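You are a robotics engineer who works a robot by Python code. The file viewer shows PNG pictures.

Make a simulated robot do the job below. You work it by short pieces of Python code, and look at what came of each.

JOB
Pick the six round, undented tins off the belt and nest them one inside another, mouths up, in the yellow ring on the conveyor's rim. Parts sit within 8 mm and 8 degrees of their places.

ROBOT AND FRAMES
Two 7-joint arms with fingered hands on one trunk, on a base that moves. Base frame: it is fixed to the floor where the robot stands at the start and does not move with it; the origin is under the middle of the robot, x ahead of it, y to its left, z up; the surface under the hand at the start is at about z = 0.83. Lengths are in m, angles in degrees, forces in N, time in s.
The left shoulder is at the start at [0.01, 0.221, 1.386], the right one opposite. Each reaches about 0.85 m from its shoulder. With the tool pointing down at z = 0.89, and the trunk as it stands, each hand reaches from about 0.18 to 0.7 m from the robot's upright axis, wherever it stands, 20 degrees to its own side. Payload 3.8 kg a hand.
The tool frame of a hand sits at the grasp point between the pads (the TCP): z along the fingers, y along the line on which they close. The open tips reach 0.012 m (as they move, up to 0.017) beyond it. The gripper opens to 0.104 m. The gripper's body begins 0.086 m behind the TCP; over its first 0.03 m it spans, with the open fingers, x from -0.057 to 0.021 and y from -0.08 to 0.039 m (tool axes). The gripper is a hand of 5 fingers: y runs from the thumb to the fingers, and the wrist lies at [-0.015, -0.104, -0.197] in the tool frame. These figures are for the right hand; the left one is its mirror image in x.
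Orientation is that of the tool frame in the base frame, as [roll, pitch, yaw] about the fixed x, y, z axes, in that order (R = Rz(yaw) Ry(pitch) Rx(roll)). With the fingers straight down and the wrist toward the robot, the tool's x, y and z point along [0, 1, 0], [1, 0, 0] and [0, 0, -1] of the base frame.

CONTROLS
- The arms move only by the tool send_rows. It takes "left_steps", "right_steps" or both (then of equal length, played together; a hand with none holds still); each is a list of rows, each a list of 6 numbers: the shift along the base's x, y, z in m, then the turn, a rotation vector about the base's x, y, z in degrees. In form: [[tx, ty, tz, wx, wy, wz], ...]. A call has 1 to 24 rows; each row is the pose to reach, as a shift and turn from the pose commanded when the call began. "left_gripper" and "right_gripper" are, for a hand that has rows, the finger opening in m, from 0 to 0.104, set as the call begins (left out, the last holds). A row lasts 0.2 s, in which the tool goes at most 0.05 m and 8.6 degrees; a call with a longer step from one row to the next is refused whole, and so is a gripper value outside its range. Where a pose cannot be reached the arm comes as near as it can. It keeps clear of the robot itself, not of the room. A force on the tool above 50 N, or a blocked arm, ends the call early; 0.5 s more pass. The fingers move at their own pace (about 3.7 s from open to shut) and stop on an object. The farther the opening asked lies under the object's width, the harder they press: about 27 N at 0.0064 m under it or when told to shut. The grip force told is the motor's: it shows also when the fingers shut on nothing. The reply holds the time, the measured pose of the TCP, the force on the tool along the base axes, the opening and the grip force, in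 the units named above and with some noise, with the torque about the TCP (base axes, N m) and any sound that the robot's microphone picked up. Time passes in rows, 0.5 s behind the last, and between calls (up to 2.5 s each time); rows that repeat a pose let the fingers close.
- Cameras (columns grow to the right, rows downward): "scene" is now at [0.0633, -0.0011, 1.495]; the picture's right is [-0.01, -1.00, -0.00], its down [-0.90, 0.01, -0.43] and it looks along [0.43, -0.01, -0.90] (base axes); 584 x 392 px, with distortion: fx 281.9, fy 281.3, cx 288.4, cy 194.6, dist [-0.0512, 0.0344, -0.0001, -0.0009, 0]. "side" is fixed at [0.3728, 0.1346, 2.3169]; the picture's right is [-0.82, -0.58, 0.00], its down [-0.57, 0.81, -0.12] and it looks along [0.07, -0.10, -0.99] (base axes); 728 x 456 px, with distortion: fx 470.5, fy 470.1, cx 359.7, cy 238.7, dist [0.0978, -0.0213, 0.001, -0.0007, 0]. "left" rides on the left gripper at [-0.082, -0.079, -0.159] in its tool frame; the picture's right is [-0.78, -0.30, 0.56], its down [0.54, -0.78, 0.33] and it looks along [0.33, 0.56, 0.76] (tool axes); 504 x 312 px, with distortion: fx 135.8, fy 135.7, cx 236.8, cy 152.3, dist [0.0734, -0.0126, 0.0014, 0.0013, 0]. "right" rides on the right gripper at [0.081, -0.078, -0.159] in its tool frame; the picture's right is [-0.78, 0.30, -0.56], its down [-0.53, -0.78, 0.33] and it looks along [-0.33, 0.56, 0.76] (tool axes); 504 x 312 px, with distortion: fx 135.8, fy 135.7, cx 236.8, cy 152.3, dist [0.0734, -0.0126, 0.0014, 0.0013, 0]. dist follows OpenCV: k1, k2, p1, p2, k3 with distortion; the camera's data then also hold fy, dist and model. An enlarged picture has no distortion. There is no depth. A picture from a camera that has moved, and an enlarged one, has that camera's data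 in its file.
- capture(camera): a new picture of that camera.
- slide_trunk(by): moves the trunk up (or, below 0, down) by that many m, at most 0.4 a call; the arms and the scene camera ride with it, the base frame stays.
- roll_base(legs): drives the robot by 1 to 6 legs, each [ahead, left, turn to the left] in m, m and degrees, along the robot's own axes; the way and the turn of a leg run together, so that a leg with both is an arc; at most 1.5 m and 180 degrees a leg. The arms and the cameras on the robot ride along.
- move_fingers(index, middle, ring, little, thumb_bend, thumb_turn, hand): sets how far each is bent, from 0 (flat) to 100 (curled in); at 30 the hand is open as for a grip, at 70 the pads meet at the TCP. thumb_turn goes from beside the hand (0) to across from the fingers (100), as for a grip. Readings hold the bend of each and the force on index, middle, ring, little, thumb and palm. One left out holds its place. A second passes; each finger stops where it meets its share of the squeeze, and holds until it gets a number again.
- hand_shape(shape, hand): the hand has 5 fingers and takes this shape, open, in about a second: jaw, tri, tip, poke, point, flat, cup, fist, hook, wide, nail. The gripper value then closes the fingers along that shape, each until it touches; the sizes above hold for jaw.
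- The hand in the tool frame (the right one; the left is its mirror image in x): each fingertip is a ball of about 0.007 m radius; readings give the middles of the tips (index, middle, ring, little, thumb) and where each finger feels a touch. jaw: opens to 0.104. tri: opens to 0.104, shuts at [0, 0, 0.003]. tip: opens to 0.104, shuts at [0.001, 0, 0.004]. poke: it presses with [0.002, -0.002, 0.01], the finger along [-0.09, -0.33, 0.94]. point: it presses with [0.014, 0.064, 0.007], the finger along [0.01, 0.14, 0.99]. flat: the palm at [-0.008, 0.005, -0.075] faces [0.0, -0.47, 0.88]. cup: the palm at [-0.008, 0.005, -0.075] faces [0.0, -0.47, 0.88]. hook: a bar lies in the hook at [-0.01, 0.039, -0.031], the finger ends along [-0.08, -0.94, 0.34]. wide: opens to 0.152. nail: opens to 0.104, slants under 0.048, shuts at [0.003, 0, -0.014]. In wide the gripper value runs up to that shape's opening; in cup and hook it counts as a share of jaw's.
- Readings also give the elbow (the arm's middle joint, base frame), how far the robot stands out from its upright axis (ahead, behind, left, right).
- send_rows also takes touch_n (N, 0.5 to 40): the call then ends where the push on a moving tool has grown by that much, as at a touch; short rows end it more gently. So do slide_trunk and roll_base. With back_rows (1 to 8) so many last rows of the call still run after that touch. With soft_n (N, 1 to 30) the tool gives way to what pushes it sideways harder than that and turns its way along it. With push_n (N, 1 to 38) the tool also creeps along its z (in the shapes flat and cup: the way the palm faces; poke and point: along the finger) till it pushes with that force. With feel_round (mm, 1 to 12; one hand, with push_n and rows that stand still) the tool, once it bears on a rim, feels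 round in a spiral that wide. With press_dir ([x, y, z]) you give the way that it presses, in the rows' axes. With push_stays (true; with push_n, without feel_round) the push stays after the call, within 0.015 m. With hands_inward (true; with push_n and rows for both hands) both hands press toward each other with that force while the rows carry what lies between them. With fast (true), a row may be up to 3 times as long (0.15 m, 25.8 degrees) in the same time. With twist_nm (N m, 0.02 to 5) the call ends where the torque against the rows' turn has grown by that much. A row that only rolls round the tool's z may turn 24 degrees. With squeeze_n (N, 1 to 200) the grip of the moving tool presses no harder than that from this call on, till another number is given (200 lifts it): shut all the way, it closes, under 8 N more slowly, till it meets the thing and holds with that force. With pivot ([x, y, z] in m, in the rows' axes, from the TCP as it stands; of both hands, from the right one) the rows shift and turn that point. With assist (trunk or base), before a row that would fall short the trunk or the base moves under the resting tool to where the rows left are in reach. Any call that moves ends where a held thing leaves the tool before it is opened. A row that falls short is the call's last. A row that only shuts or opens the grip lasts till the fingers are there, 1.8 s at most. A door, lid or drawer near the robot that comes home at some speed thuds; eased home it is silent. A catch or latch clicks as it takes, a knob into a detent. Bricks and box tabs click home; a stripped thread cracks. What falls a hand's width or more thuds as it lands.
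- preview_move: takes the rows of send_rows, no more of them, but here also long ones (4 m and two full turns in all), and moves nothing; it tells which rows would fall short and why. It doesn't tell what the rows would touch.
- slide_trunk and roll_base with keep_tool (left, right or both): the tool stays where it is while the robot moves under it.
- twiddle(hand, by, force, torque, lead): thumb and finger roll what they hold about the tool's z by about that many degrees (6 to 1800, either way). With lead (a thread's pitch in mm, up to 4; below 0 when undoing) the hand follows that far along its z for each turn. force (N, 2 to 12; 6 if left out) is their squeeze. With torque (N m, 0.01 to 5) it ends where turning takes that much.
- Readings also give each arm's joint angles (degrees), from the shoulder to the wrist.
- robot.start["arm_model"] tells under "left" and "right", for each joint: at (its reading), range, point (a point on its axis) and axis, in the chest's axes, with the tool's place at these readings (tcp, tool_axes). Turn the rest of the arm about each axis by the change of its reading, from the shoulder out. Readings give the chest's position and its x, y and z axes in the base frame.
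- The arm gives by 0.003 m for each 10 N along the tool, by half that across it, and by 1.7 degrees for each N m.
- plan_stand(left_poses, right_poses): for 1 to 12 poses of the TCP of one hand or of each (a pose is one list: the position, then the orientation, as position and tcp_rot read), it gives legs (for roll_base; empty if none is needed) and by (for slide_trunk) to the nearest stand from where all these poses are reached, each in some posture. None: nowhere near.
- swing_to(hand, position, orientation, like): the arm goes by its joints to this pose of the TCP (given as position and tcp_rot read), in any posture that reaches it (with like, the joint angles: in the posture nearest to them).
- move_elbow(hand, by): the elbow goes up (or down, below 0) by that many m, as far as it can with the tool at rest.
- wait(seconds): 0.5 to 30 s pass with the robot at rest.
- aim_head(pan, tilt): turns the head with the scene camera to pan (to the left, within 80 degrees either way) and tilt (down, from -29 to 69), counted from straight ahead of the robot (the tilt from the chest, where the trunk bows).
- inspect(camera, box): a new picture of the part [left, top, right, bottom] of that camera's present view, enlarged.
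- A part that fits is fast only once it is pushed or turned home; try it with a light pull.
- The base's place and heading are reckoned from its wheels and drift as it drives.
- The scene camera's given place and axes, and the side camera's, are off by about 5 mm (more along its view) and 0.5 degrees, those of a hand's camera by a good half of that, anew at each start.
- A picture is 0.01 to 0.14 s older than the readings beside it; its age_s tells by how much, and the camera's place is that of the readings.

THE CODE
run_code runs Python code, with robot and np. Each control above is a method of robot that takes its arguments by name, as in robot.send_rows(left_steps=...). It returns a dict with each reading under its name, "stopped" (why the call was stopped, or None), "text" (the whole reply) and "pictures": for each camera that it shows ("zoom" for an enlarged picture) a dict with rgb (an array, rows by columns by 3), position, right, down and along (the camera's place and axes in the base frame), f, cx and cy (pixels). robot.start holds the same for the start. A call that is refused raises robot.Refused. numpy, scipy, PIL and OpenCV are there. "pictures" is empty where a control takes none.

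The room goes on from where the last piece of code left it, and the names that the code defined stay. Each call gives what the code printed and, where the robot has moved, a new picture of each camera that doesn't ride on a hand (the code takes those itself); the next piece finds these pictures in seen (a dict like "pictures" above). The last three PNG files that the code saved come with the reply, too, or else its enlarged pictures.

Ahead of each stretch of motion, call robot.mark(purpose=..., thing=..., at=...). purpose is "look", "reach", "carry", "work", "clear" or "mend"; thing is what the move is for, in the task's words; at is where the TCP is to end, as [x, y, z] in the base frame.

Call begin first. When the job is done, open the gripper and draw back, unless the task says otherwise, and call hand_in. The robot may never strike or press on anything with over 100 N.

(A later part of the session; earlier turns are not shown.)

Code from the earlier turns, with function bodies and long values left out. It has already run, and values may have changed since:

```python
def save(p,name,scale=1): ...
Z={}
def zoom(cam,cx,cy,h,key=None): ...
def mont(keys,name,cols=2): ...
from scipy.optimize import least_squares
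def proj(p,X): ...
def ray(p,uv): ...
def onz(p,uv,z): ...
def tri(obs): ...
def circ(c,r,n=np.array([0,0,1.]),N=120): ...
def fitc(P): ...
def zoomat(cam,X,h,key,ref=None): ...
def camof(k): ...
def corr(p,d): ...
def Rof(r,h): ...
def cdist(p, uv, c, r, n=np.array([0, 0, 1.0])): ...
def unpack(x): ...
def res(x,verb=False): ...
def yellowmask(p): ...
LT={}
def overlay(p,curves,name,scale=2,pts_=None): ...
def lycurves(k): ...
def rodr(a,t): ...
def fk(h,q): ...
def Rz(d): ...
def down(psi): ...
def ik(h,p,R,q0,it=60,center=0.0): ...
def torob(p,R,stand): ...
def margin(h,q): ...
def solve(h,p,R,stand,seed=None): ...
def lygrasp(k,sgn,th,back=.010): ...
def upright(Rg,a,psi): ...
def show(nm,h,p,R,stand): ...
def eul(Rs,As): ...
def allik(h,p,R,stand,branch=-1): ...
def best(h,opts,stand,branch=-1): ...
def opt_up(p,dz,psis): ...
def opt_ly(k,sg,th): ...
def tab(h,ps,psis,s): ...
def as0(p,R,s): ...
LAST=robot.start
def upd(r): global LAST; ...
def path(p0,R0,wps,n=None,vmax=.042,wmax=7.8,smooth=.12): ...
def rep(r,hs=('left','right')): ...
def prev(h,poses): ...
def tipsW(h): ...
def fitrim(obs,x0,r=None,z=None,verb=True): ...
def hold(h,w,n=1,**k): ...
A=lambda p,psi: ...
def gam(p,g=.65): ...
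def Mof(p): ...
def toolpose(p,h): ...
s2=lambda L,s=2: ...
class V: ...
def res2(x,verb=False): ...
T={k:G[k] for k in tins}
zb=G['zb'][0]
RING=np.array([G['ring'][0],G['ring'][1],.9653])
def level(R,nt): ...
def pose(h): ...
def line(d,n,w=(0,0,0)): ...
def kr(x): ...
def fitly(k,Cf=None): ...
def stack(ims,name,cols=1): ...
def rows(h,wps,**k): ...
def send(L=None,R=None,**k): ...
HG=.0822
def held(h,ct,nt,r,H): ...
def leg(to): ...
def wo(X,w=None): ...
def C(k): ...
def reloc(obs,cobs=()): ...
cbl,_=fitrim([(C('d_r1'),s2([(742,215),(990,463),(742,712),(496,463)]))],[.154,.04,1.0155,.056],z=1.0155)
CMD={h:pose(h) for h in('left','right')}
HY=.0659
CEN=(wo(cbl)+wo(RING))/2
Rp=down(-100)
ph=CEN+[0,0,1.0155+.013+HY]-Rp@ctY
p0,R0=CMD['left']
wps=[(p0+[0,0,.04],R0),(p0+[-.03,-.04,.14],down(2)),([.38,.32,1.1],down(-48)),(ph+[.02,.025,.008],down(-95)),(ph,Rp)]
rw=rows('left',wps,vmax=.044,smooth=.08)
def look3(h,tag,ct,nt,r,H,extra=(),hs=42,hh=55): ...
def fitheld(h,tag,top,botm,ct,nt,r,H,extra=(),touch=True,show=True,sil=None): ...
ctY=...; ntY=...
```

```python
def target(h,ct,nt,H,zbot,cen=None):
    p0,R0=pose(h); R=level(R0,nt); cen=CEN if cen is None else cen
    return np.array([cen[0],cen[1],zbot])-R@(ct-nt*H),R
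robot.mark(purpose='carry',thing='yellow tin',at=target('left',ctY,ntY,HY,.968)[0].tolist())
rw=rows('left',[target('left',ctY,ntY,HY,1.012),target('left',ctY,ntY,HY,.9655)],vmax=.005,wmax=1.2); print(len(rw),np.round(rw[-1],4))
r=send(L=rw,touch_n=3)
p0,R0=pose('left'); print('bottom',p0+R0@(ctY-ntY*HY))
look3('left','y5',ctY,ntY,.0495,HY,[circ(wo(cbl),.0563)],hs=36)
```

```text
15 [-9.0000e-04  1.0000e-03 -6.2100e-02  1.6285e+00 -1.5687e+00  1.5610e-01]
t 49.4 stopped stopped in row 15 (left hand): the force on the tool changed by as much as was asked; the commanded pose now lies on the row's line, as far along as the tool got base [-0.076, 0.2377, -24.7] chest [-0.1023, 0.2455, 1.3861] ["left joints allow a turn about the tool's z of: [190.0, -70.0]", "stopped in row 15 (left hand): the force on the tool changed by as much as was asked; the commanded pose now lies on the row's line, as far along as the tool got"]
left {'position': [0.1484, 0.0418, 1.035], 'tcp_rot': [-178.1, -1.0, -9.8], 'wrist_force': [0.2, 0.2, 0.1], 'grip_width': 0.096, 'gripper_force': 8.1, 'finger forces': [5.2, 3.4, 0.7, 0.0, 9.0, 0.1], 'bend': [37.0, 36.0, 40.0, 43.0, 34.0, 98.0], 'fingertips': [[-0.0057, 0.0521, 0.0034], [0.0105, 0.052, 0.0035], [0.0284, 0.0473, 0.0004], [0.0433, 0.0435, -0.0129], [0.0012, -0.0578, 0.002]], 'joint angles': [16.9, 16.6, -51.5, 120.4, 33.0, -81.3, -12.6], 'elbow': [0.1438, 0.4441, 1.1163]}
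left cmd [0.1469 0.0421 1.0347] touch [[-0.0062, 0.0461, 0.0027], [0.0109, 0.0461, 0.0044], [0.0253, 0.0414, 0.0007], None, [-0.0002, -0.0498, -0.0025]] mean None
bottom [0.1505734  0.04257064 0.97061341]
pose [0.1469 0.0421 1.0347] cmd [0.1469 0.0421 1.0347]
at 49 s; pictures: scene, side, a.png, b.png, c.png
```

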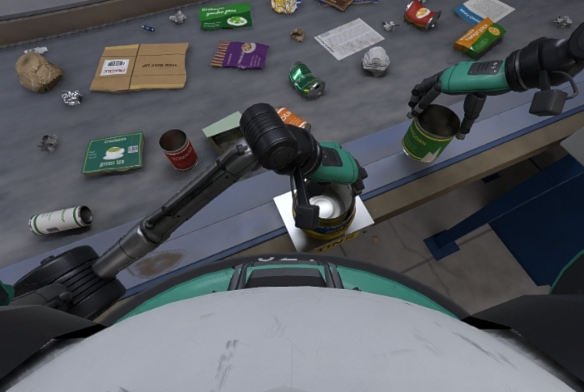

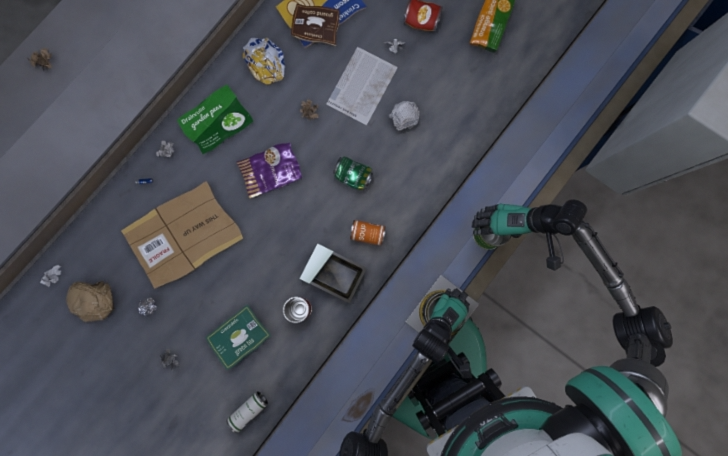

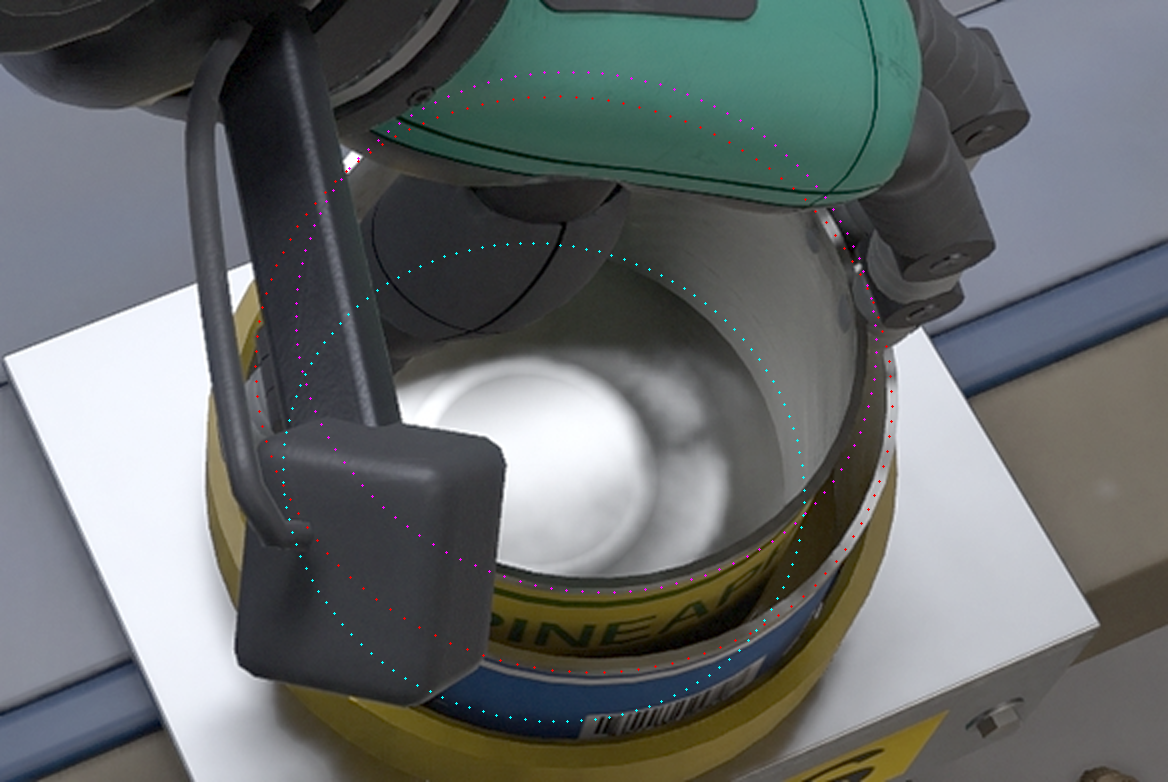

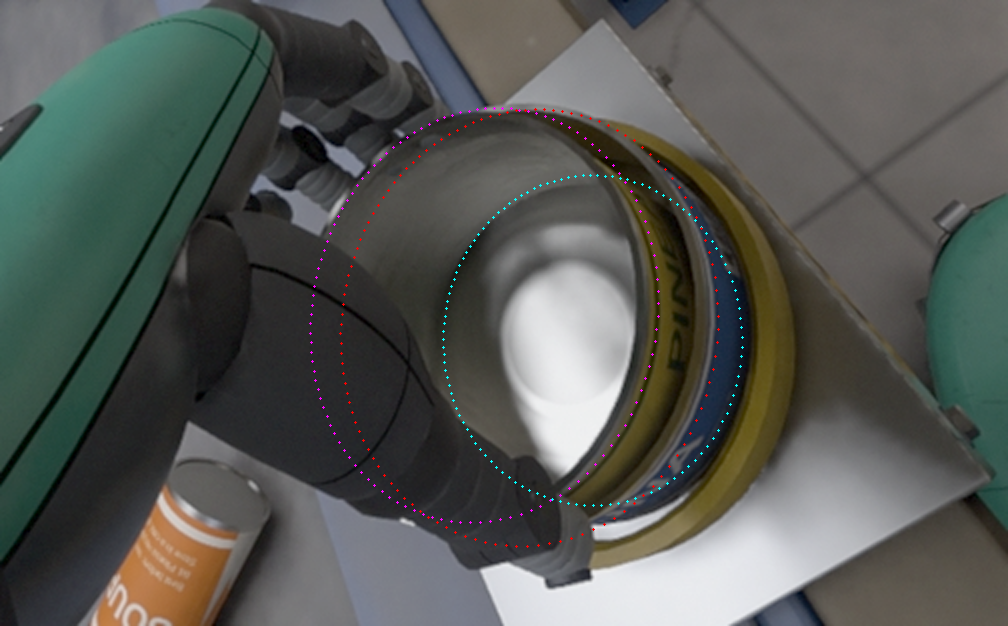

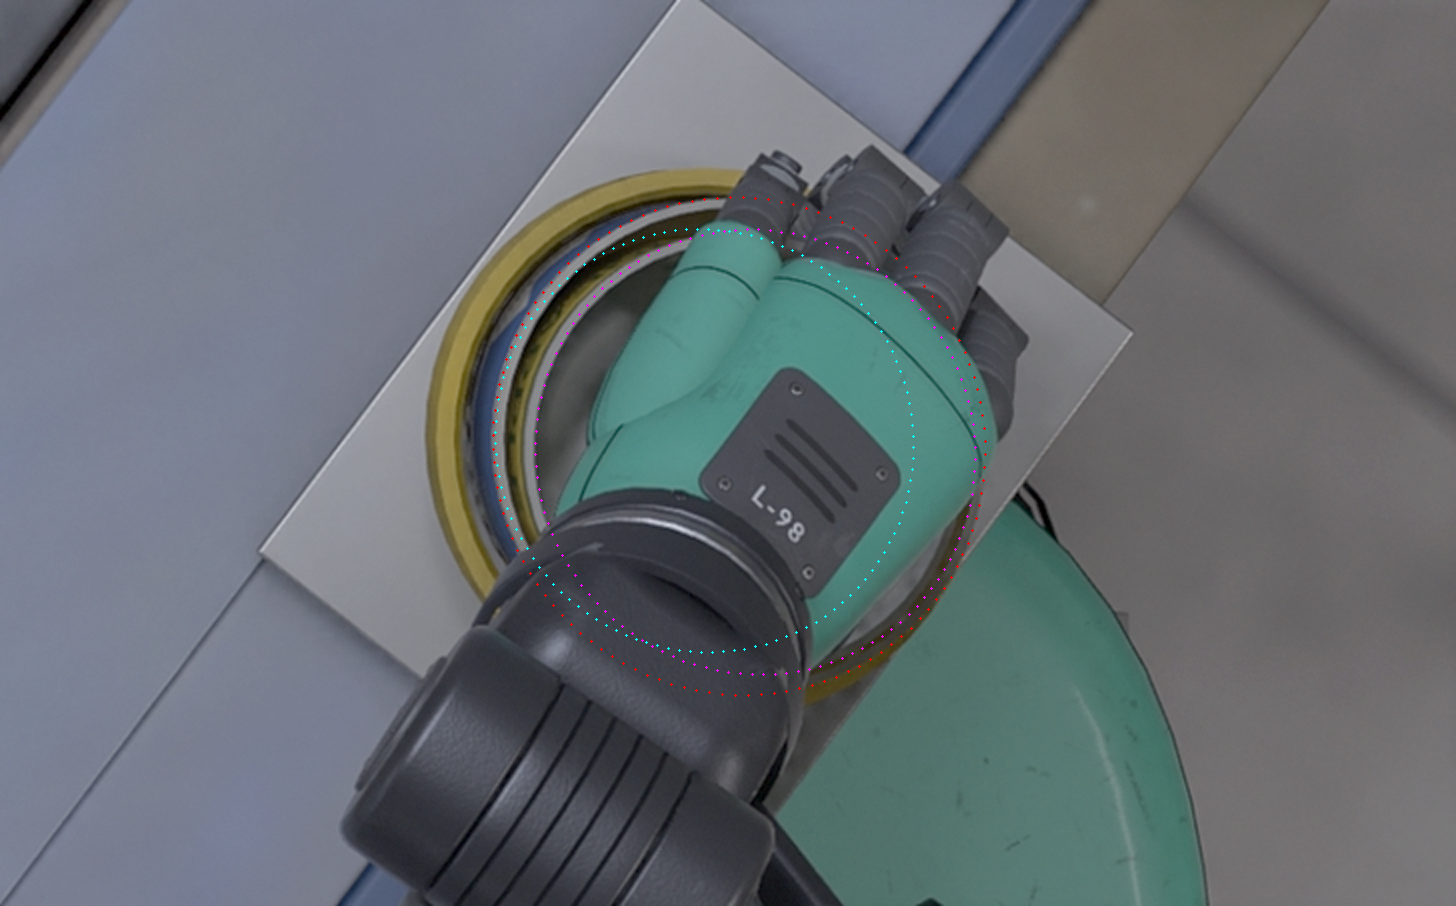

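```python
p0,R0=CMD['left']
robot.mark(purpose='clear',thing='yellow tin',at=(p0+[0,0,.05]).tolist())
r=send(L=np.zeros((1,6)),left_gripper=.114)
t=T['red']; cr=wo([t[0],t[1],t[3]]); Rg=down(-62); pg=cr-[0,0,.003]-Rg[:,0]*.003
ctG=np.array([-.003,-.003,-.0045]); ntG=np.array([0,0,-1.]); Rp=down(80); ph=CEN+[0,0,1.035+.014+HG]-Rp@ctG
wl=[(p0+[0,0,.05],R0),([.33,.17,1.09],down(-80)),(pg+[-.01,-.005,.10],down(-64)),(pg+[0,0,.033],Rg)]
wr=[([.175,-.14,1.137],down(45)),(ph+[.002,-.02,.004],down(77)),(ph,Rp)]
print(prev('left',wl)); print(prev('right',wr+[(ph-[0,0,.08],Rp)]))
L=rows('left',wl,vmax=.038,smooth=.08); R_=rows('right',wr,n=len(L)-4,vmax=.026,wmax=5); R_=np.r_[np.zeros((4,6)),R_]
print(len(L),np.round(np.linalg.norm(L[:,:3]+p0-R_[:,:3]-CMD['right'][0],axis=1),2),np.abs(np.diff(R_,axis=0)).max(0))
if max(r['left_finger forces'])<.5:
    robot.mark(purpose='carry',thing='green tin',at=(ph-[0,0,.076]).tolist())
    r=send(L=L,R=R_)
```

```text
t 50.9 stopped None base [-0.076, 0.2377, -24.7] chest [-0.1025, 0.2459, 1.3861] ["left joints allow a turn about the tool's z of: [190.0, -70.0]"]
left {'position': [0.1483, 0.0422, 1.0351], 'tcp_rot': [-178.1, -1.0, -9.8], 'wrist_force': [-0.4, 0.5, -1.1], 'grip_width': 0.1125, 'gripper_force': 0.0, 'finger forces': [0.0, 0.0, 0.0, 0.1, 0.0, 0.0], 'bend': [28.0, 27.0, 27.0, 29.0, 38.0, 97.0], 'fingertips': [[-0.0062, 0.0641, 0.0007], [0.0108, 0.0647, 0.0022], [0.0278, 0.0648, -0.0037], [0.0427, 0.0582, -0.0202], [-0.0004, -0.0639, -0.0011]], 'joint angles': [16.9, 16.6, -51.5, 120.4, 33.0, -81.3, -12.6], 'elbow': [0.1438, 0.4441, 1.1163]}
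left cmd [0.1469 0.0421 1.0347] touch None mean [0.05, -0.01, 0.09]
every row is in reach
left fingertips at the last pose, as now bent (base frame): [[0.519, 0.217, 0.96], [0.534, 0.225, 0.958], [0.55, 0.232, 0.963], [0.559, 0.245, 0.98], [0.465, 0.333, 0.961]]
right hand would fall short: row 3 (row 3: the arm would meet the other arm; short by 0.009 m and 1.0 degrees; another posture of the arm reaches the last pose; with assist the robot looks for a place from which the rows are in reach)
right fingertips at the last pose, as now bent (base frame): [[0.151, 0.092, 1.04], [0.168, 0.087, 1.042], [0.183, 0.083, 1.046], [0.198, 0.082, 1.06], [0.141, -0.004, 1.042]]
17 [0.25 0.25 0.25 0.28 0.3  0.31 0.32 0.34 0.35 0.36 0.38 0.4  0.42 0.44
 0.44 0.45 0.45] [3.67898409e-03 2.50578345e-02 1.48452973e-02 6.89355360e-02
 2.36812241e-02 4.87336266e+00]
t 54.8 stopped None base [-0.076, 0.2377, -24.7] chest [-0.1022, 0.2461, 1.3844] ["left joints allow a turn about the tool's z of: [90.0, -190.0]", "right joints allow a turn about the tool's z of: [40.0, -160.0]"]
left {'position': [0.4929, 0.2775, 0.9608], 'tcp_rot': [-179.6, -0.1, 27.8], 'wrist_force': [0.1, -0.1, -0.2], 'grip_width': 0.1132, 'gripper_force': 0.0, 'finger forces': [0.0, 0.0, 0.1, 0.0, 0.1, 0.1], 'bend': [28.0, 27.0, 27.0, 25.0, 38.0, 97.0], 'fingertips': [[-0.0062, 0.0641, 0.0007], [0.0108, 0.0647, 0.0022], [0.0278, 0.0648, -0.0037], [0.0428, 0.0625, -0.0221], [-0.0004, -0.0639, -0.0011]], 'joint angles': [13.4, 33.8, -10.5, 87.5, 54.5, -63.9, -33.6], 'elbow': [0.1677, 0.5363, 1.1501]}
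right {'position': [0.1509, 0.0448, 1.1248], 'tcp_rot': [-180.0, -0.1, 169.9], 'wrist_force': [-0.5, 0.4, 0.4], 'grip_width': 0.09, 'gripper_force': 7.6, 'finger forces': [3.7, 0.6, 0.0, 0.0, 4.3, 0.0], 'bend': [36.0, 41.0, 42.0, 43.0, 35.0, 98.0], 'fingertips': [[0.0059, 0.0468, 0.0063], [-0.0113, 0.0451, 0.0036], [-0.0269, 0.0439, -0.0005], [-0.0412, 0.045, -0.014], [-0.0004, -0.049, 0.0042]], 'joint angles': [20.2, 34.1, -25.9, 128.2, 78.4, -98.8, -44.8], 'elbow': [-0.1238, -0.1566, 1.1624]}
left cmd [0.4946 0.2771 0.9589] touch None mean None
right cmd [0.1486 0.046  1.1267] touch [[0.0058, 0.0381, -0.0048], [-0.0095, 0.0391, 0.0036], None, None, [-0.0007, -0.0439, -0.0034]] mean None
at 55 s; pictures: scene, side
```

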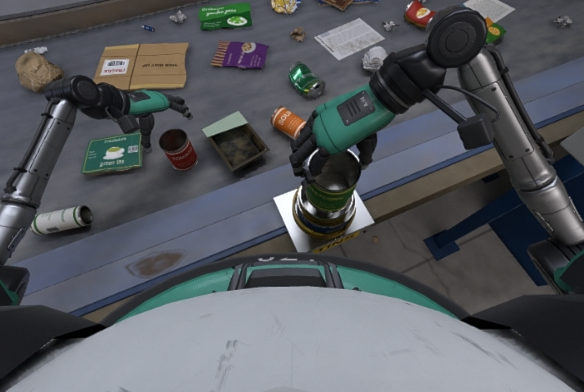

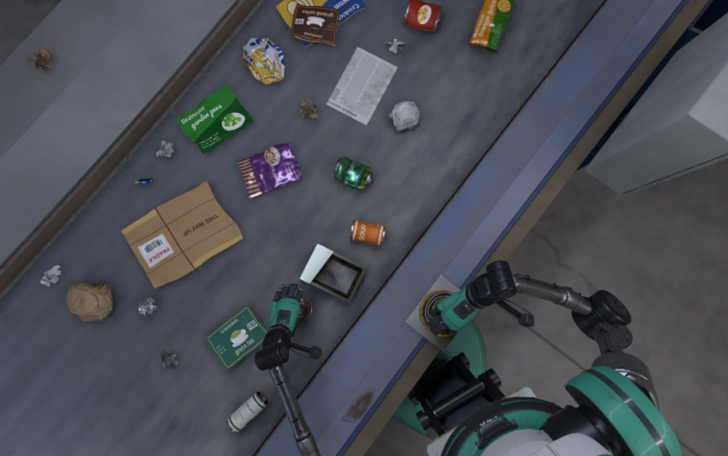

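```python
look3('right','g4',ctG,ntG,.0422,HG,[circ(CEN+[0,0,1.035],.0495),circ(wo(cbl),.0563)])
```

```text
pose [0.1503 0.0431 1.1262] cmd [0.1486 0.046  1.1267]
at 55 s; pictures: a.png, b.png, c.png
```

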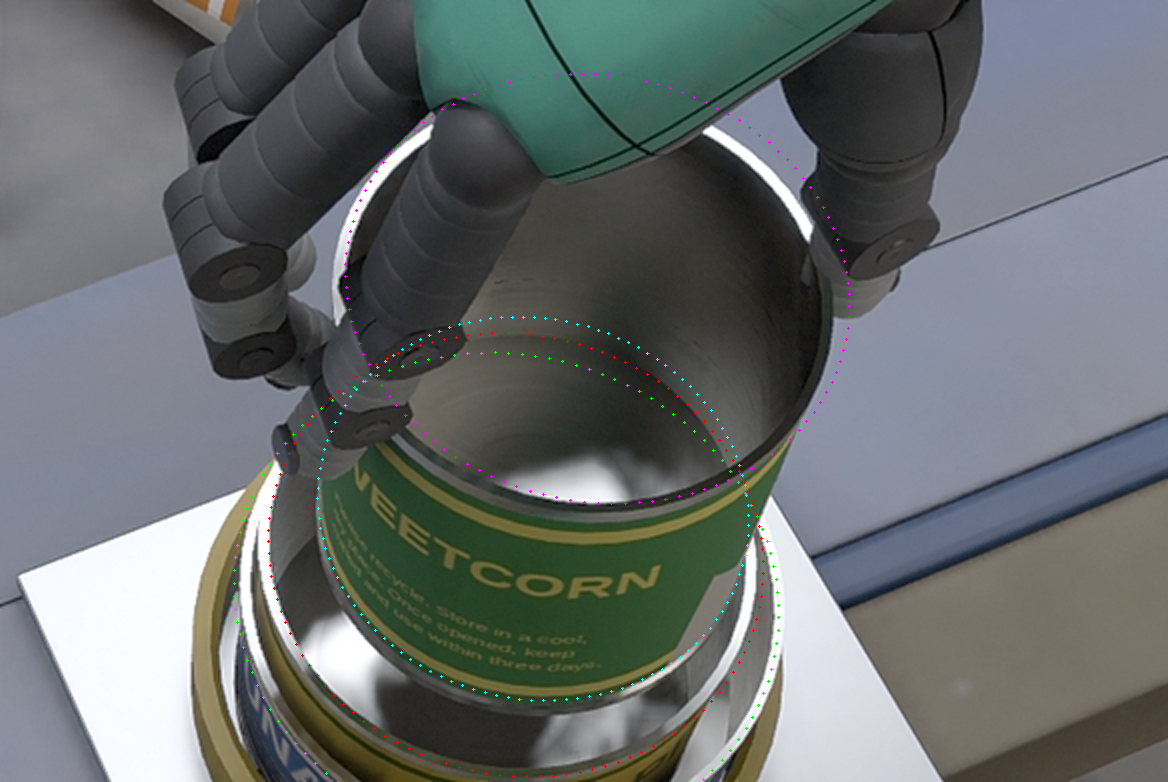

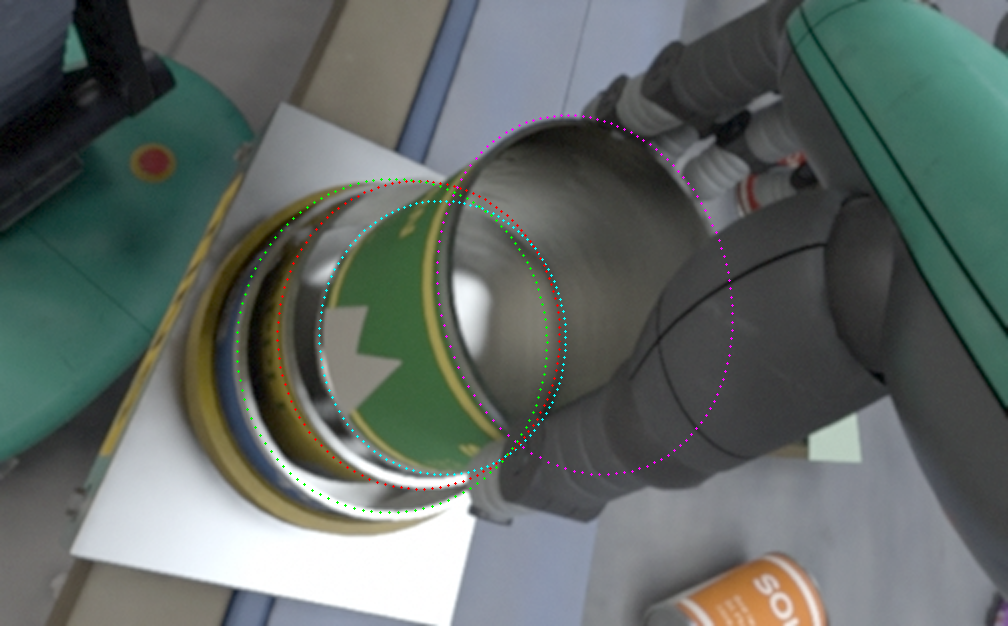

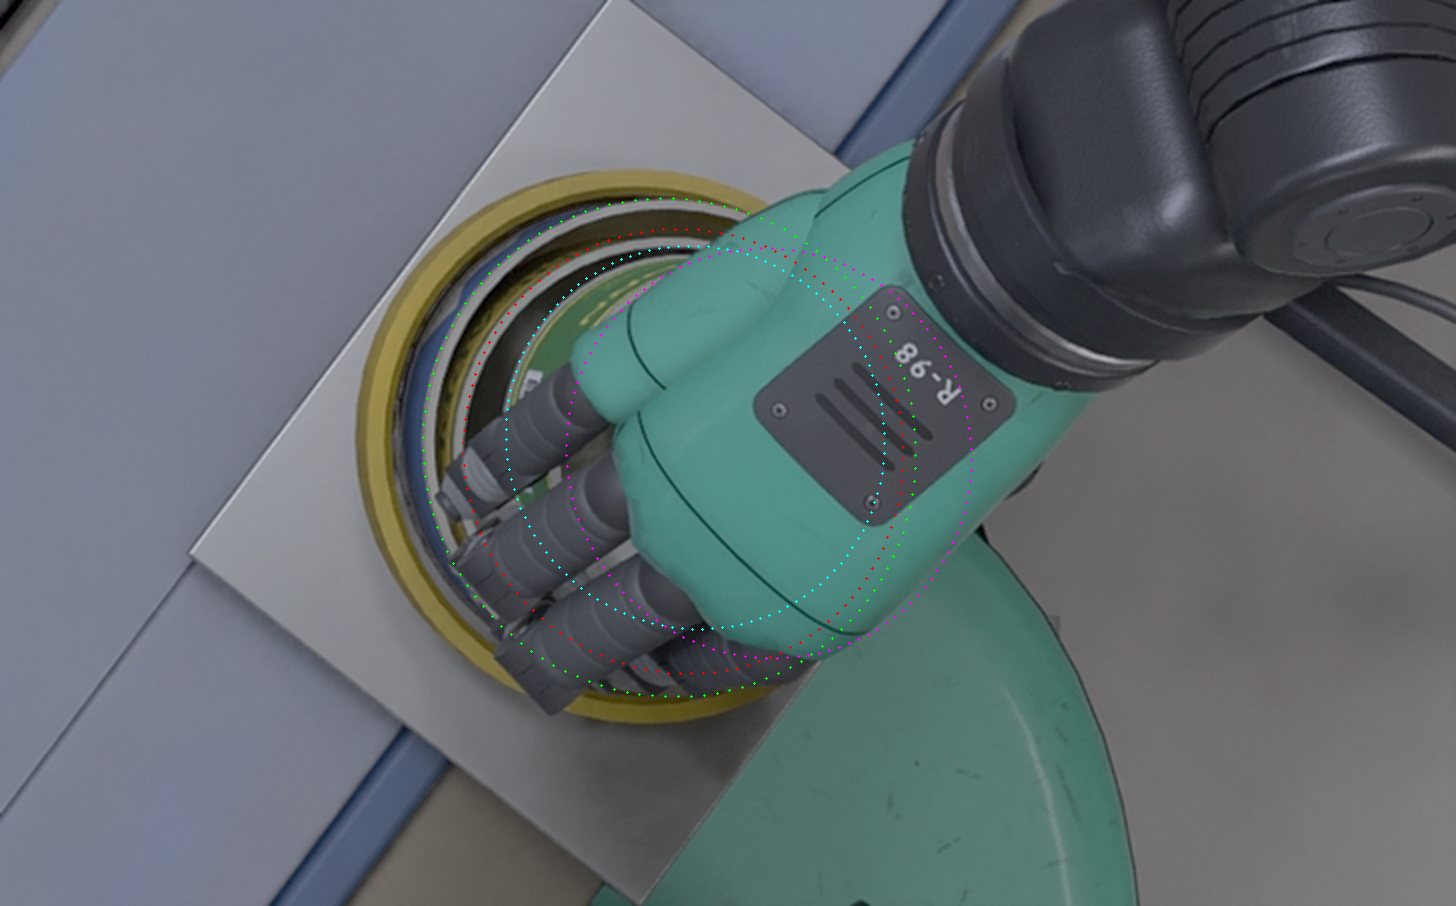

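```python
cyl,_=fitrim([(C('s_g4'),s2([(257,530),(310,690),(430,762),(680,728),(757,580)])),(C('r_g4'),s2([(281,340),(320,445),(420,490),(330,222)])),(C('d_g4'),s2([(456,430),(520,300),(670,237)]))],[.151,.045,1.035,.0495],r=.0495)
ctG,ntG=fitheld('right','g4',{'s':[(833,320),(795,430),(720,488),(600,511),(480,482),(333,290),(360,192),(425,120),(712,124),(790,193)],'r':[(570,116),(480,160),(446,265),(470,375),(660,160),(710,228)]},
 {'s':[(540,715),(420,680),(340,595),(315,520),(660,685),(730,610)],'r':[(322,340),(360,440),(445,474),(350,250)],'d':[(503,400),(545,315),(670,254)]},ctG,ntG,.0422,HG,[circ(cyl,.0495)])
zoomat('left',cr-[0,0,.02],45,'l_r1'); overlay(gam(C('l_r1')),[circ(cr,.0364),circ([*cr[:2],zb],.0364),tipsW('left')],'c.png',2); print(pose('left')[0])
```

```text
[0.1514 0.0441 1.0342] 0.0495 res [ 1.9  2.9 -1.2  0.7  1.3 -0.6  2.6  3.4 -3.6  1.3 -0.9 -1.7]
top [0.1538 0.0411 1.1272] bottom [0.1521 0.0403 1.045 ] tilt [1.2 0.6] res [-0.6  2.4  2.7  1.  -1.1 -0.1 -0.5  2.4 -0.3 -1.2  0.4 -2.2 -3.6 -2.
 -0.1  1.8  2.1  0.5 -1.5 -0.   3.   2.4 -3.7 -0.1  1.6 -3.7  2.   1.2
 -1.3 -1.  -0.6  1.6]
tool [-0.0039 -0.0014 -0.001 ] [-0.021  0.013 -1.   ]
[0.49103062 0.27846989 0.95953053]
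at 55 s; pictures: a.png, b.png, c.png
```

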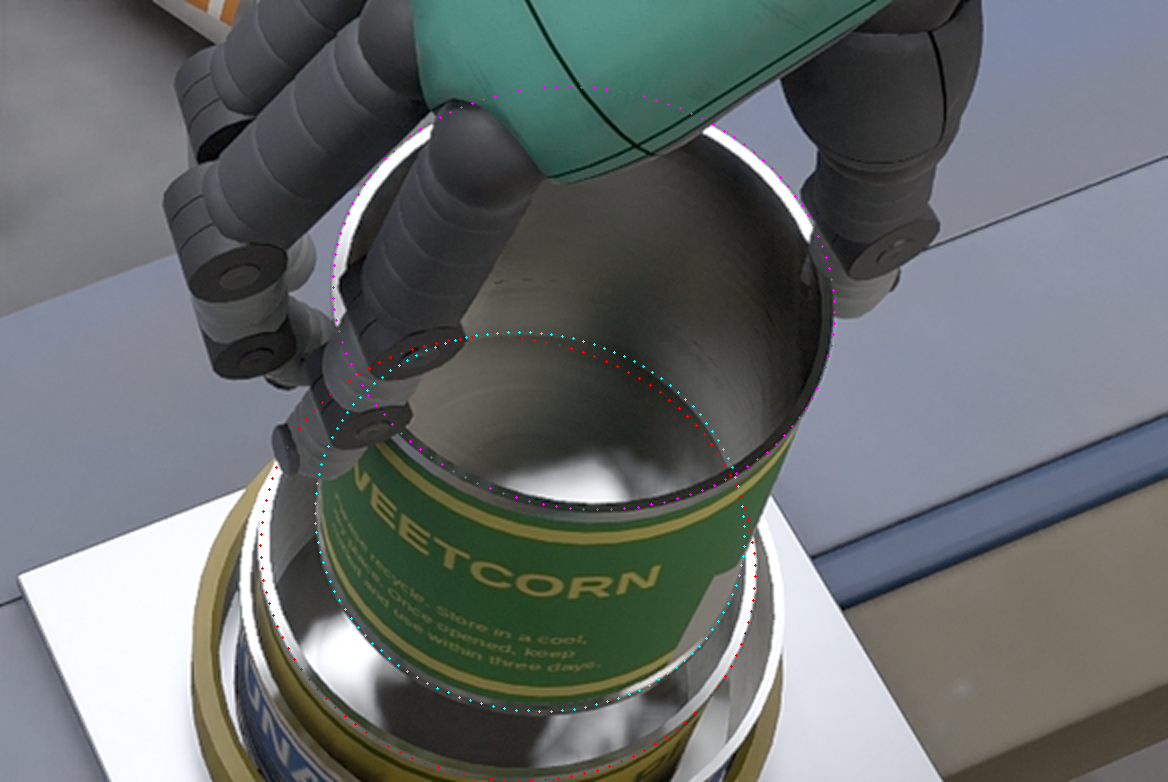

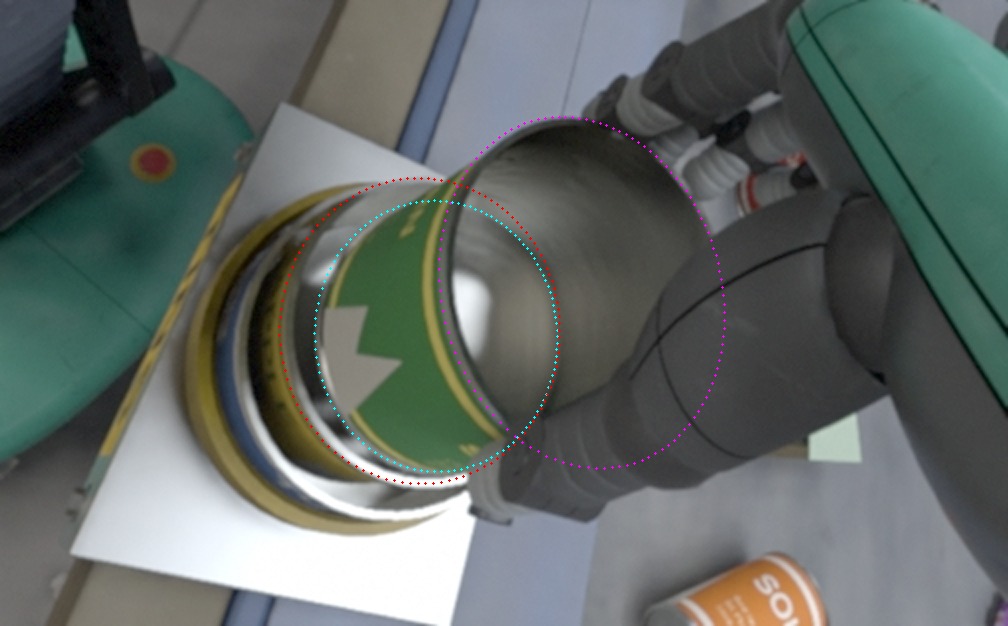

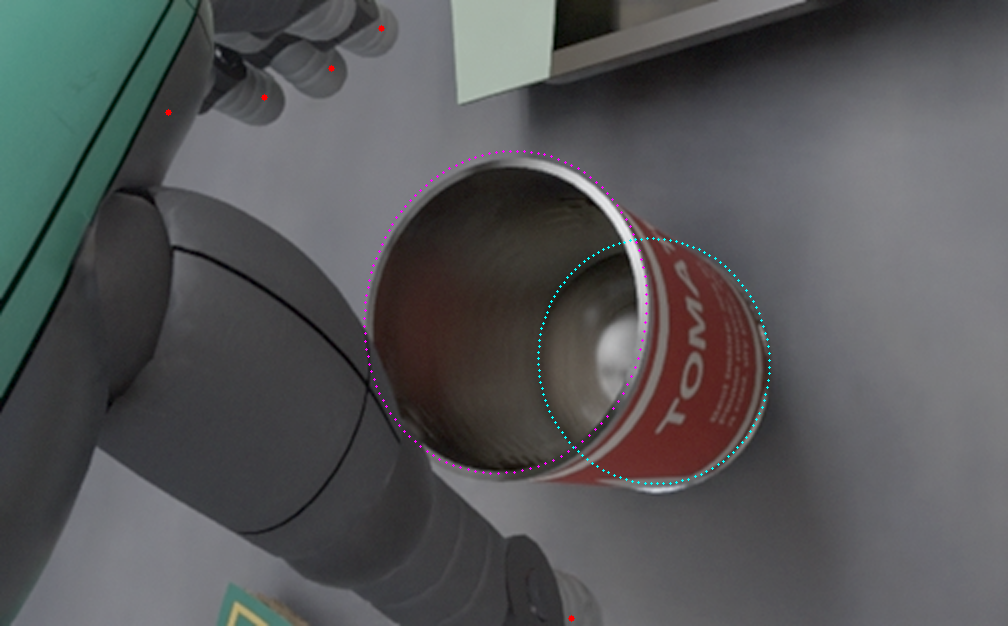

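```python
ctG=np.array([-.0035,-.0025,-.0035]); ntG=np.array([-.012,.005,-1]); ntG/=np.linalg.norm(ntG)
CEN=np.array([.1513,.0432,0])
robot.mark(purpose='carry',thing='green tin',at=target('right',ctG,ntG,HG,.973)[0].tolist())
R_=rows('right',[target('right',ctG,ntG,HG,1.035),target('right',ctG,ntG,HG,.970)],vmax=.005,wmax=1.2); print(len(R_),np.round(R_[-1],4))
L=rows('left',[(pg+[0,.001,0],Rg)],n=9,vmax=.005); L=np.r_[L,np.tile(L[-1],(len(R_)-9,1))]
r=send(L=L,R=R_,touch_n=3,left_gripper=.094)
p0,R0=pose('right'); print('bottom',p0+R0@(ctG-ntG*HG))
look3('right','g5',ctG,ntG,.0422,HG,[circ(cyl,.0495)],hs=36)
zoomat('left',cr-[0,0,.02],48,'l_r2'); overlay(gam(C('l_r2')),[circ(cr,.0364),circ([*cr[:2],zb],.0364),tipsW('left')],'c.png',2)
```

```text
19 [-3.000e-04  3.000e-04 -7.800e-02  1.611e-01 -7.272e-01 -2.497e-01]
t 59.0 stopped stopped in row 19 (right hand): the force on the tool changed by as much as was asked; the commanded pose now lies on the row's line, as far along as the tool got base [-0.076, 0.2377, -24.7] chest [-0.1019, 0.2461, 1.3844] ["left joints allow a turn about the tool's z of: [80.0, -180.0]", "right joints allow a turn about the tool's z of: [60.0, -170.0]", "stopped in row 19 (right hand): the force on the tool changed by as much as was asked; the commanded pose now lies on the row's line, as far along as the tool got"]
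left {'position': [0.4937, 0.2779, 0.9277], 'tcp_rot': [-179.6, -0.1, 27.8], 'wrist_force': [-0.1, 0.3, -0.2], 'grip_width': 0.0941, 'gripper_force': 0.1, 'finger forces': [0.0, 0.1, 0.2, 0.0, 0.0, 0.0], 'bend': [34.0, 34.0, 34.0, 34.0, 32.0, 98.0], 'fingertips': [[-0.0065, 0.0538, 0.0038], [0.011, 0.0543, 0.0032], [0.0278, 0.0551, 0.0002], [0.0432, 0.0536, -0.0169], [0.0002, -0.0548, 0.0027]], 'joint angles': [13.1, 32.0, -11.7, 82.5, 54.5, -59.8, -37.2], 'elbow': [0.1659, 0.5293, 1.1471]}
right {'position': [0.1514, 0.0438, 1.0536], 'tcp_rot': [179.5, 0.6, 169.9], 'wrist_force': [0.4, -0.6, 0.5], 'grip_width': 0.0893, 'gripper_force': 7.6, 'finger forces': [3.6, 0.7, 0.0, 0.0, 4.2, 0.0], 'bend': [36.0, 41.0, 42.0, 43.0, 35.0, 98.0], 'fingertips': [[0.0059, 0.0468, 0.0063], [-0.0113, 0.0451, 0.0036], [-0.0269, 0.0439, -0.0005], [-0.0412, 0.045, -0.014], [-0.0004, -0.049, 0.0042]], 'joint angles': [12.2, 36.1, -28.9, 124.1, 72.2, -90.0, -54.3], 'elbow': [-0.1589, -0.148, 1.1535]}
left cmd [0.492  0.2778 0.9264] touch None mean None
right cmd [0.1485 0.0451 1.0543] touch [[0.0057, 0.0385, -0.004], [-0.0103, 0.039, 0.004], None, None, [-0.001, -0.0436, -0.0024]] mean None
bottom [0.15136206 0.04220576 0.97557627]
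pose [0.1485 0.0451 1.0543] cmd [0.1485 0.0451 1.0543]
at 59 s; pictures: scene, side, a.png, b.png, c.png
```

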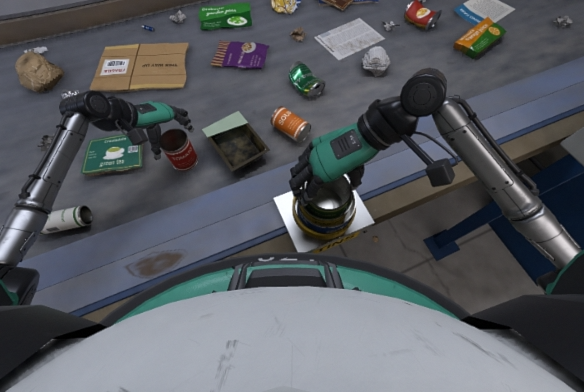

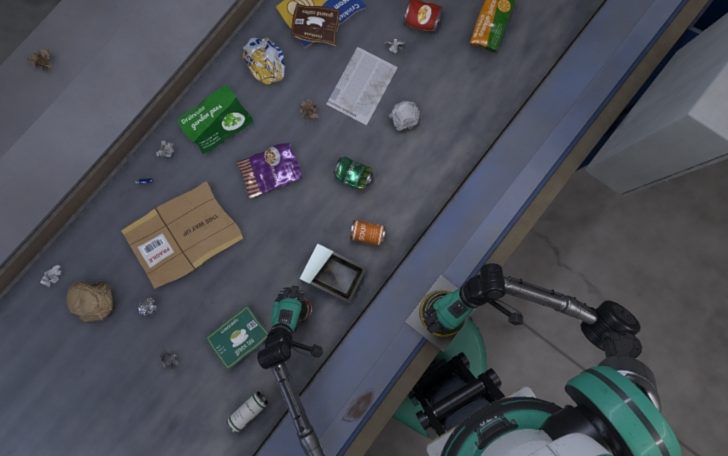

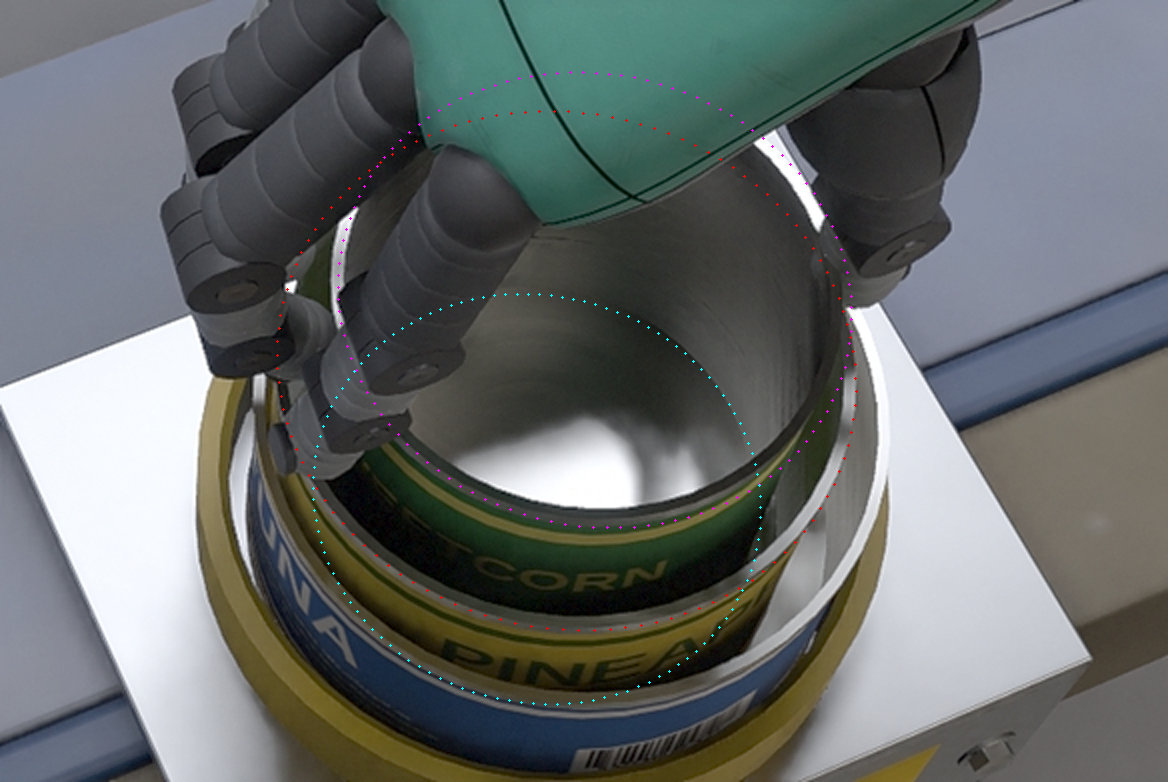

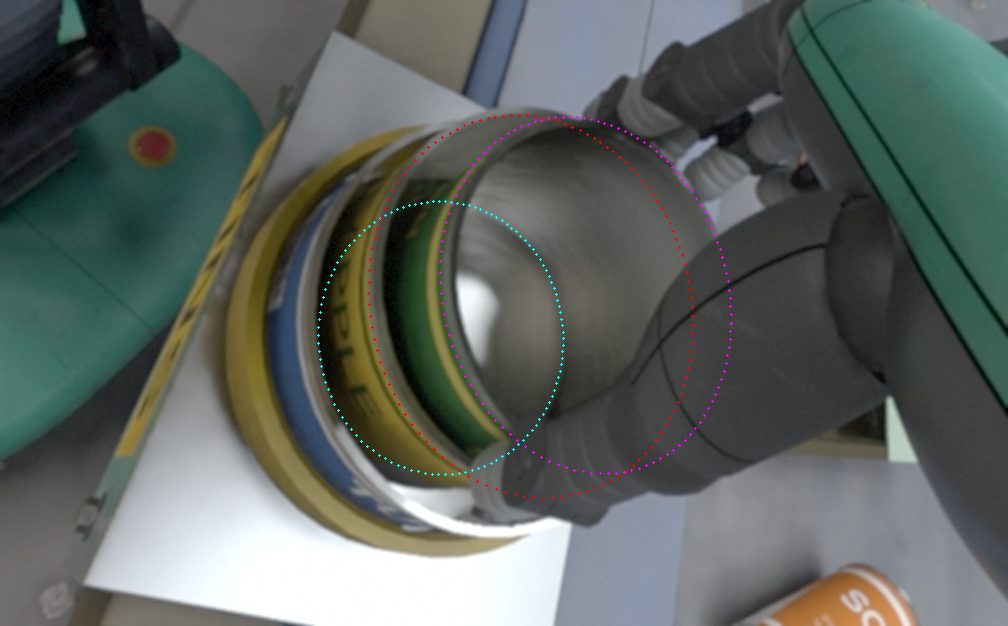

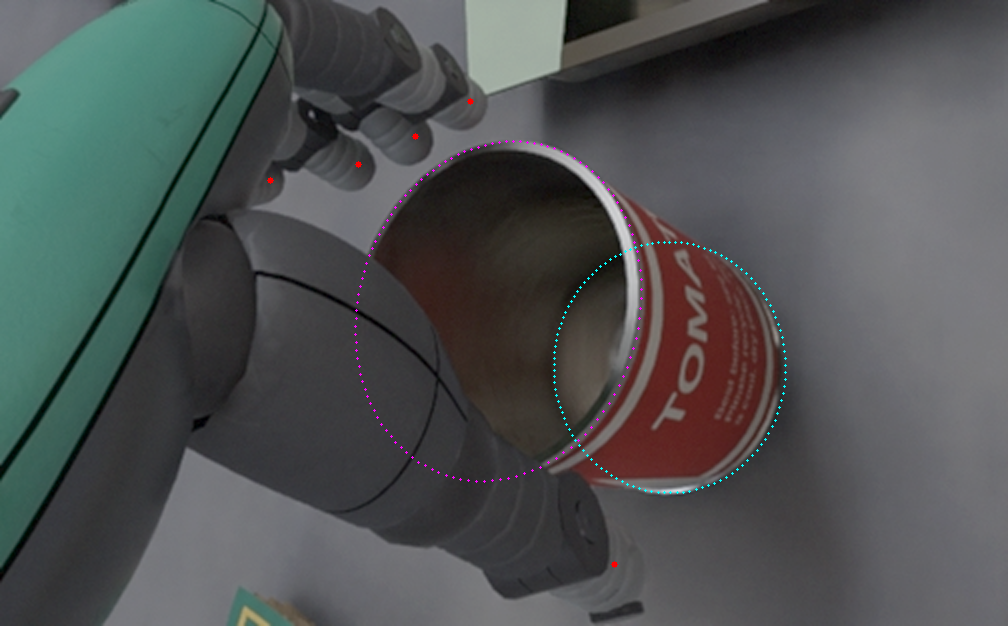

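```python
zoom('side',460,395,45,'d_knee'); save(gam(Z['d_knee']),'a.png',2)
def lygrasp(k,sgn,th,back=.009,phi=0):
    x=LT[k];a=np.array([np.cos(x[2]),np.sin(x[2]),0]); c=np.array([x[0],x[1],zb+x[3]]); up=np.array([0,0,1.])
    y=sgn*np.cross(up,a); t=np.radians(th); z=-a*np.sin(t)-up*np.cos(t)
    return c+a*(x[4]/2-back),rodr(a,np.radians(phi))@np.c_[np.cross(y,z),y,z],a
def upright(Rg,a,psi):
    w=np.cross(a,[0,0,1.]); R=rodr(w/np.linalg.norm(w),np.pi/2)@Rg; y=R[:,1]
    return Rz(psi-np.degrees(np.arctan2(y[1],y[0])))@R
def xmax(y,hd,gap=.022):
    return min(.078+.04*(y+c[1])-gap-c[0] for c in [Rz(hd)@[.07,s*.14,0] for s in(1,-1)])
for h,sg in(('right',-1),('left',-1)):
  for th in(15,25,35):
    out=[]; pl=opt_ly('orange',sg,th)[1]
    for y in np.arange(-.2,.42,.04):
      for hd in(-45,-35,-25,-15,-5,0,5,10,15,25):
        s=(round(xmax(y,hd),3),round(y,2),hd,0)
        g=[(phi,[lygrasp('orange',sg,th,phi=phi)[:2]]) for phi in(-15,0,15)]
        r=[best(h,g,s)]
        if r[0][0]<0: continue
        r+=[best(h,pl,s)]; gw,pw=opt_ly('white',1,25)
        out.append((min(a[0] for a in r),tuple(map(float,s)),r,best('left',gw,s),best('left',pw,s) if r[1][0]>0 else None))
    out.sort(key=lambda a:-a[0]); print(h,sg,th,len(out))
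    for o in out[:7]: print('  ',o)
```

```text
right -1 15 48
   (23, (-0.067, 0.08, 25.0, 0.0), [(23, 15), (27, 100)], (-6, (1, 25)), (41, -60))
   (23, (-0.066, 0.12, 25.0, 0.0), [(29, 15), (23, 100)], (12, (1, 25)), (37, -60))
   (23, (-0.034, 0.2, 10.0, 0.0), [(24, 0), (23, 80)], (53, (1, 25)), (32, -60))
   (22, (-0.064, 0.16, 25.0, 0.0), [(33, 15), (22, 100)], (20, (1, 25)), (31, -60))
   (22, (-0.045, 0.2, 15.0, 0.0), [(27, 15), (22, 80)], (45, (1, 25)), (36, -60))
   (21, (-0.046, 0.16, 15.0, 0.0), [(24, 15), (21, 80)], (42, (1, 25)), (34, -60))
   (21, (-0.022, 0.24, 5.0, 0.0), [(23, 0), (21, 60)], (57, (1, 25)), (32, -60))
right -1 25 23
   (20, (-0.061, 0.24, 25.0, 0.0), [(23, 0), (20, 100)], (30, (1, 25)), (30, -40))
   (19, (-0.063, 0.2, 25.0, 0.0), [(19, 15), (19, 100)], (26, (1, 25)), (31, -40))
   (17, (-0.04, 0.32, 15.0, 0.0), [(17, 0), (17, 80)], (48, (1, 25)), (24, -20))
   (16, (-0.041, 0.28, 15.0, 0.0), [(16, 0), (20, 80)], (49, (1, 25)), (31, -40))
   (16, (-0.059, 0.28, 25.0, 0.0), [(25, 0), (16, 80)], (32, (1, 25)), (26, -20))
   (15, (-0.064, 0.16, 25.0, 0.0), [(15, 15), (20, 120)], (20, (1, 25)), (31, -60))
   (15, (-0.058, 0.32, 25.0, 0.0), [(26, 0), (15, 80)], (32, (1, 25)), (19, -20))
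right -1 35 2
   (1, (-0.058, 0.32, 25.0, 0.0), [(1, 0), (18, 80)], (32, (1, 25)), (19, -20))
   (0, (-0.056, 0.36, 25.0, 0.0), [(0, 0), (13, 80)], (28, (1, 25)), (11, -20))
left -1 15 43
   (16, (-0.099, -0.2, -45.0, 0.0), [(29, 15), (16, 120)], (-90, (1, 25)), (11, -100))
   (14, (-0.097, -0.16, -45.0, 0.0), [(32, 15), (14, 140)], (-58, (1, 25)), (15, -100))
   (13, (-0.087, -0.2, -35.0, 0.0), [(24, 15), (13, 140)], (-75, (1, 25)), (14, -100))
   (13, (-0.095, -0.12, -45.0, 0.0), [(35, 0), (13, 140)], (-27, (1, 25)), (15, -100))
   (13, (-0.083, -0.12, -35.0, 0.0), [(30, 0), (13, 160)], (-14, (1, 25)), (18, -120))
   (13, (-0.092, -0.04, -45.0, 0.0), [(38, 0), (13, 120)], (28, (1, 25)), (19, -140))
   (13, (-0.08, -0.04, -35.0, 0.0), [(32, 0), (13, 120)], (33, (1, 25)), (21, -120))
left -1 25 17
   (14, (-0.097, -0.16, -45.0, 0.0), [(14, 15), (14, 140)], (-58, (1, 25)), (15, -100))
   (11, (-0.095, -0.12, -45.0, 0.0), [(18, 15), (11, 140)], (-27, (1, 25)), (15, -100))
   (10, (-0.089, 0.04, -45.0, 0.0), [(21, 0), (10, 140)], (35, (1, 25)), (21, -120))
   (10, (-0.087, 0.08, -45.0, 0.0), [(18, 0), (10, 120)], (32, (1, 25)), (25, -120))
   (10, (-0.086, 0.12, -45.0, 0.0), [(13, -15), (10, 140)], (30, (1, 25)), (29, -120))
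   (9, (-0.092, -0.04, -45.0, 0.0), [(23, 0), (9, 100)], (28, (1, 25)), (19, -140))
   (8, (-0.091, 0.0, -45.0, 0.0), [(22, 0), (8, 140)], (40, (1, 25)), (20, -140))
left -1 35 0
at 59 s; pictures: a.png
```

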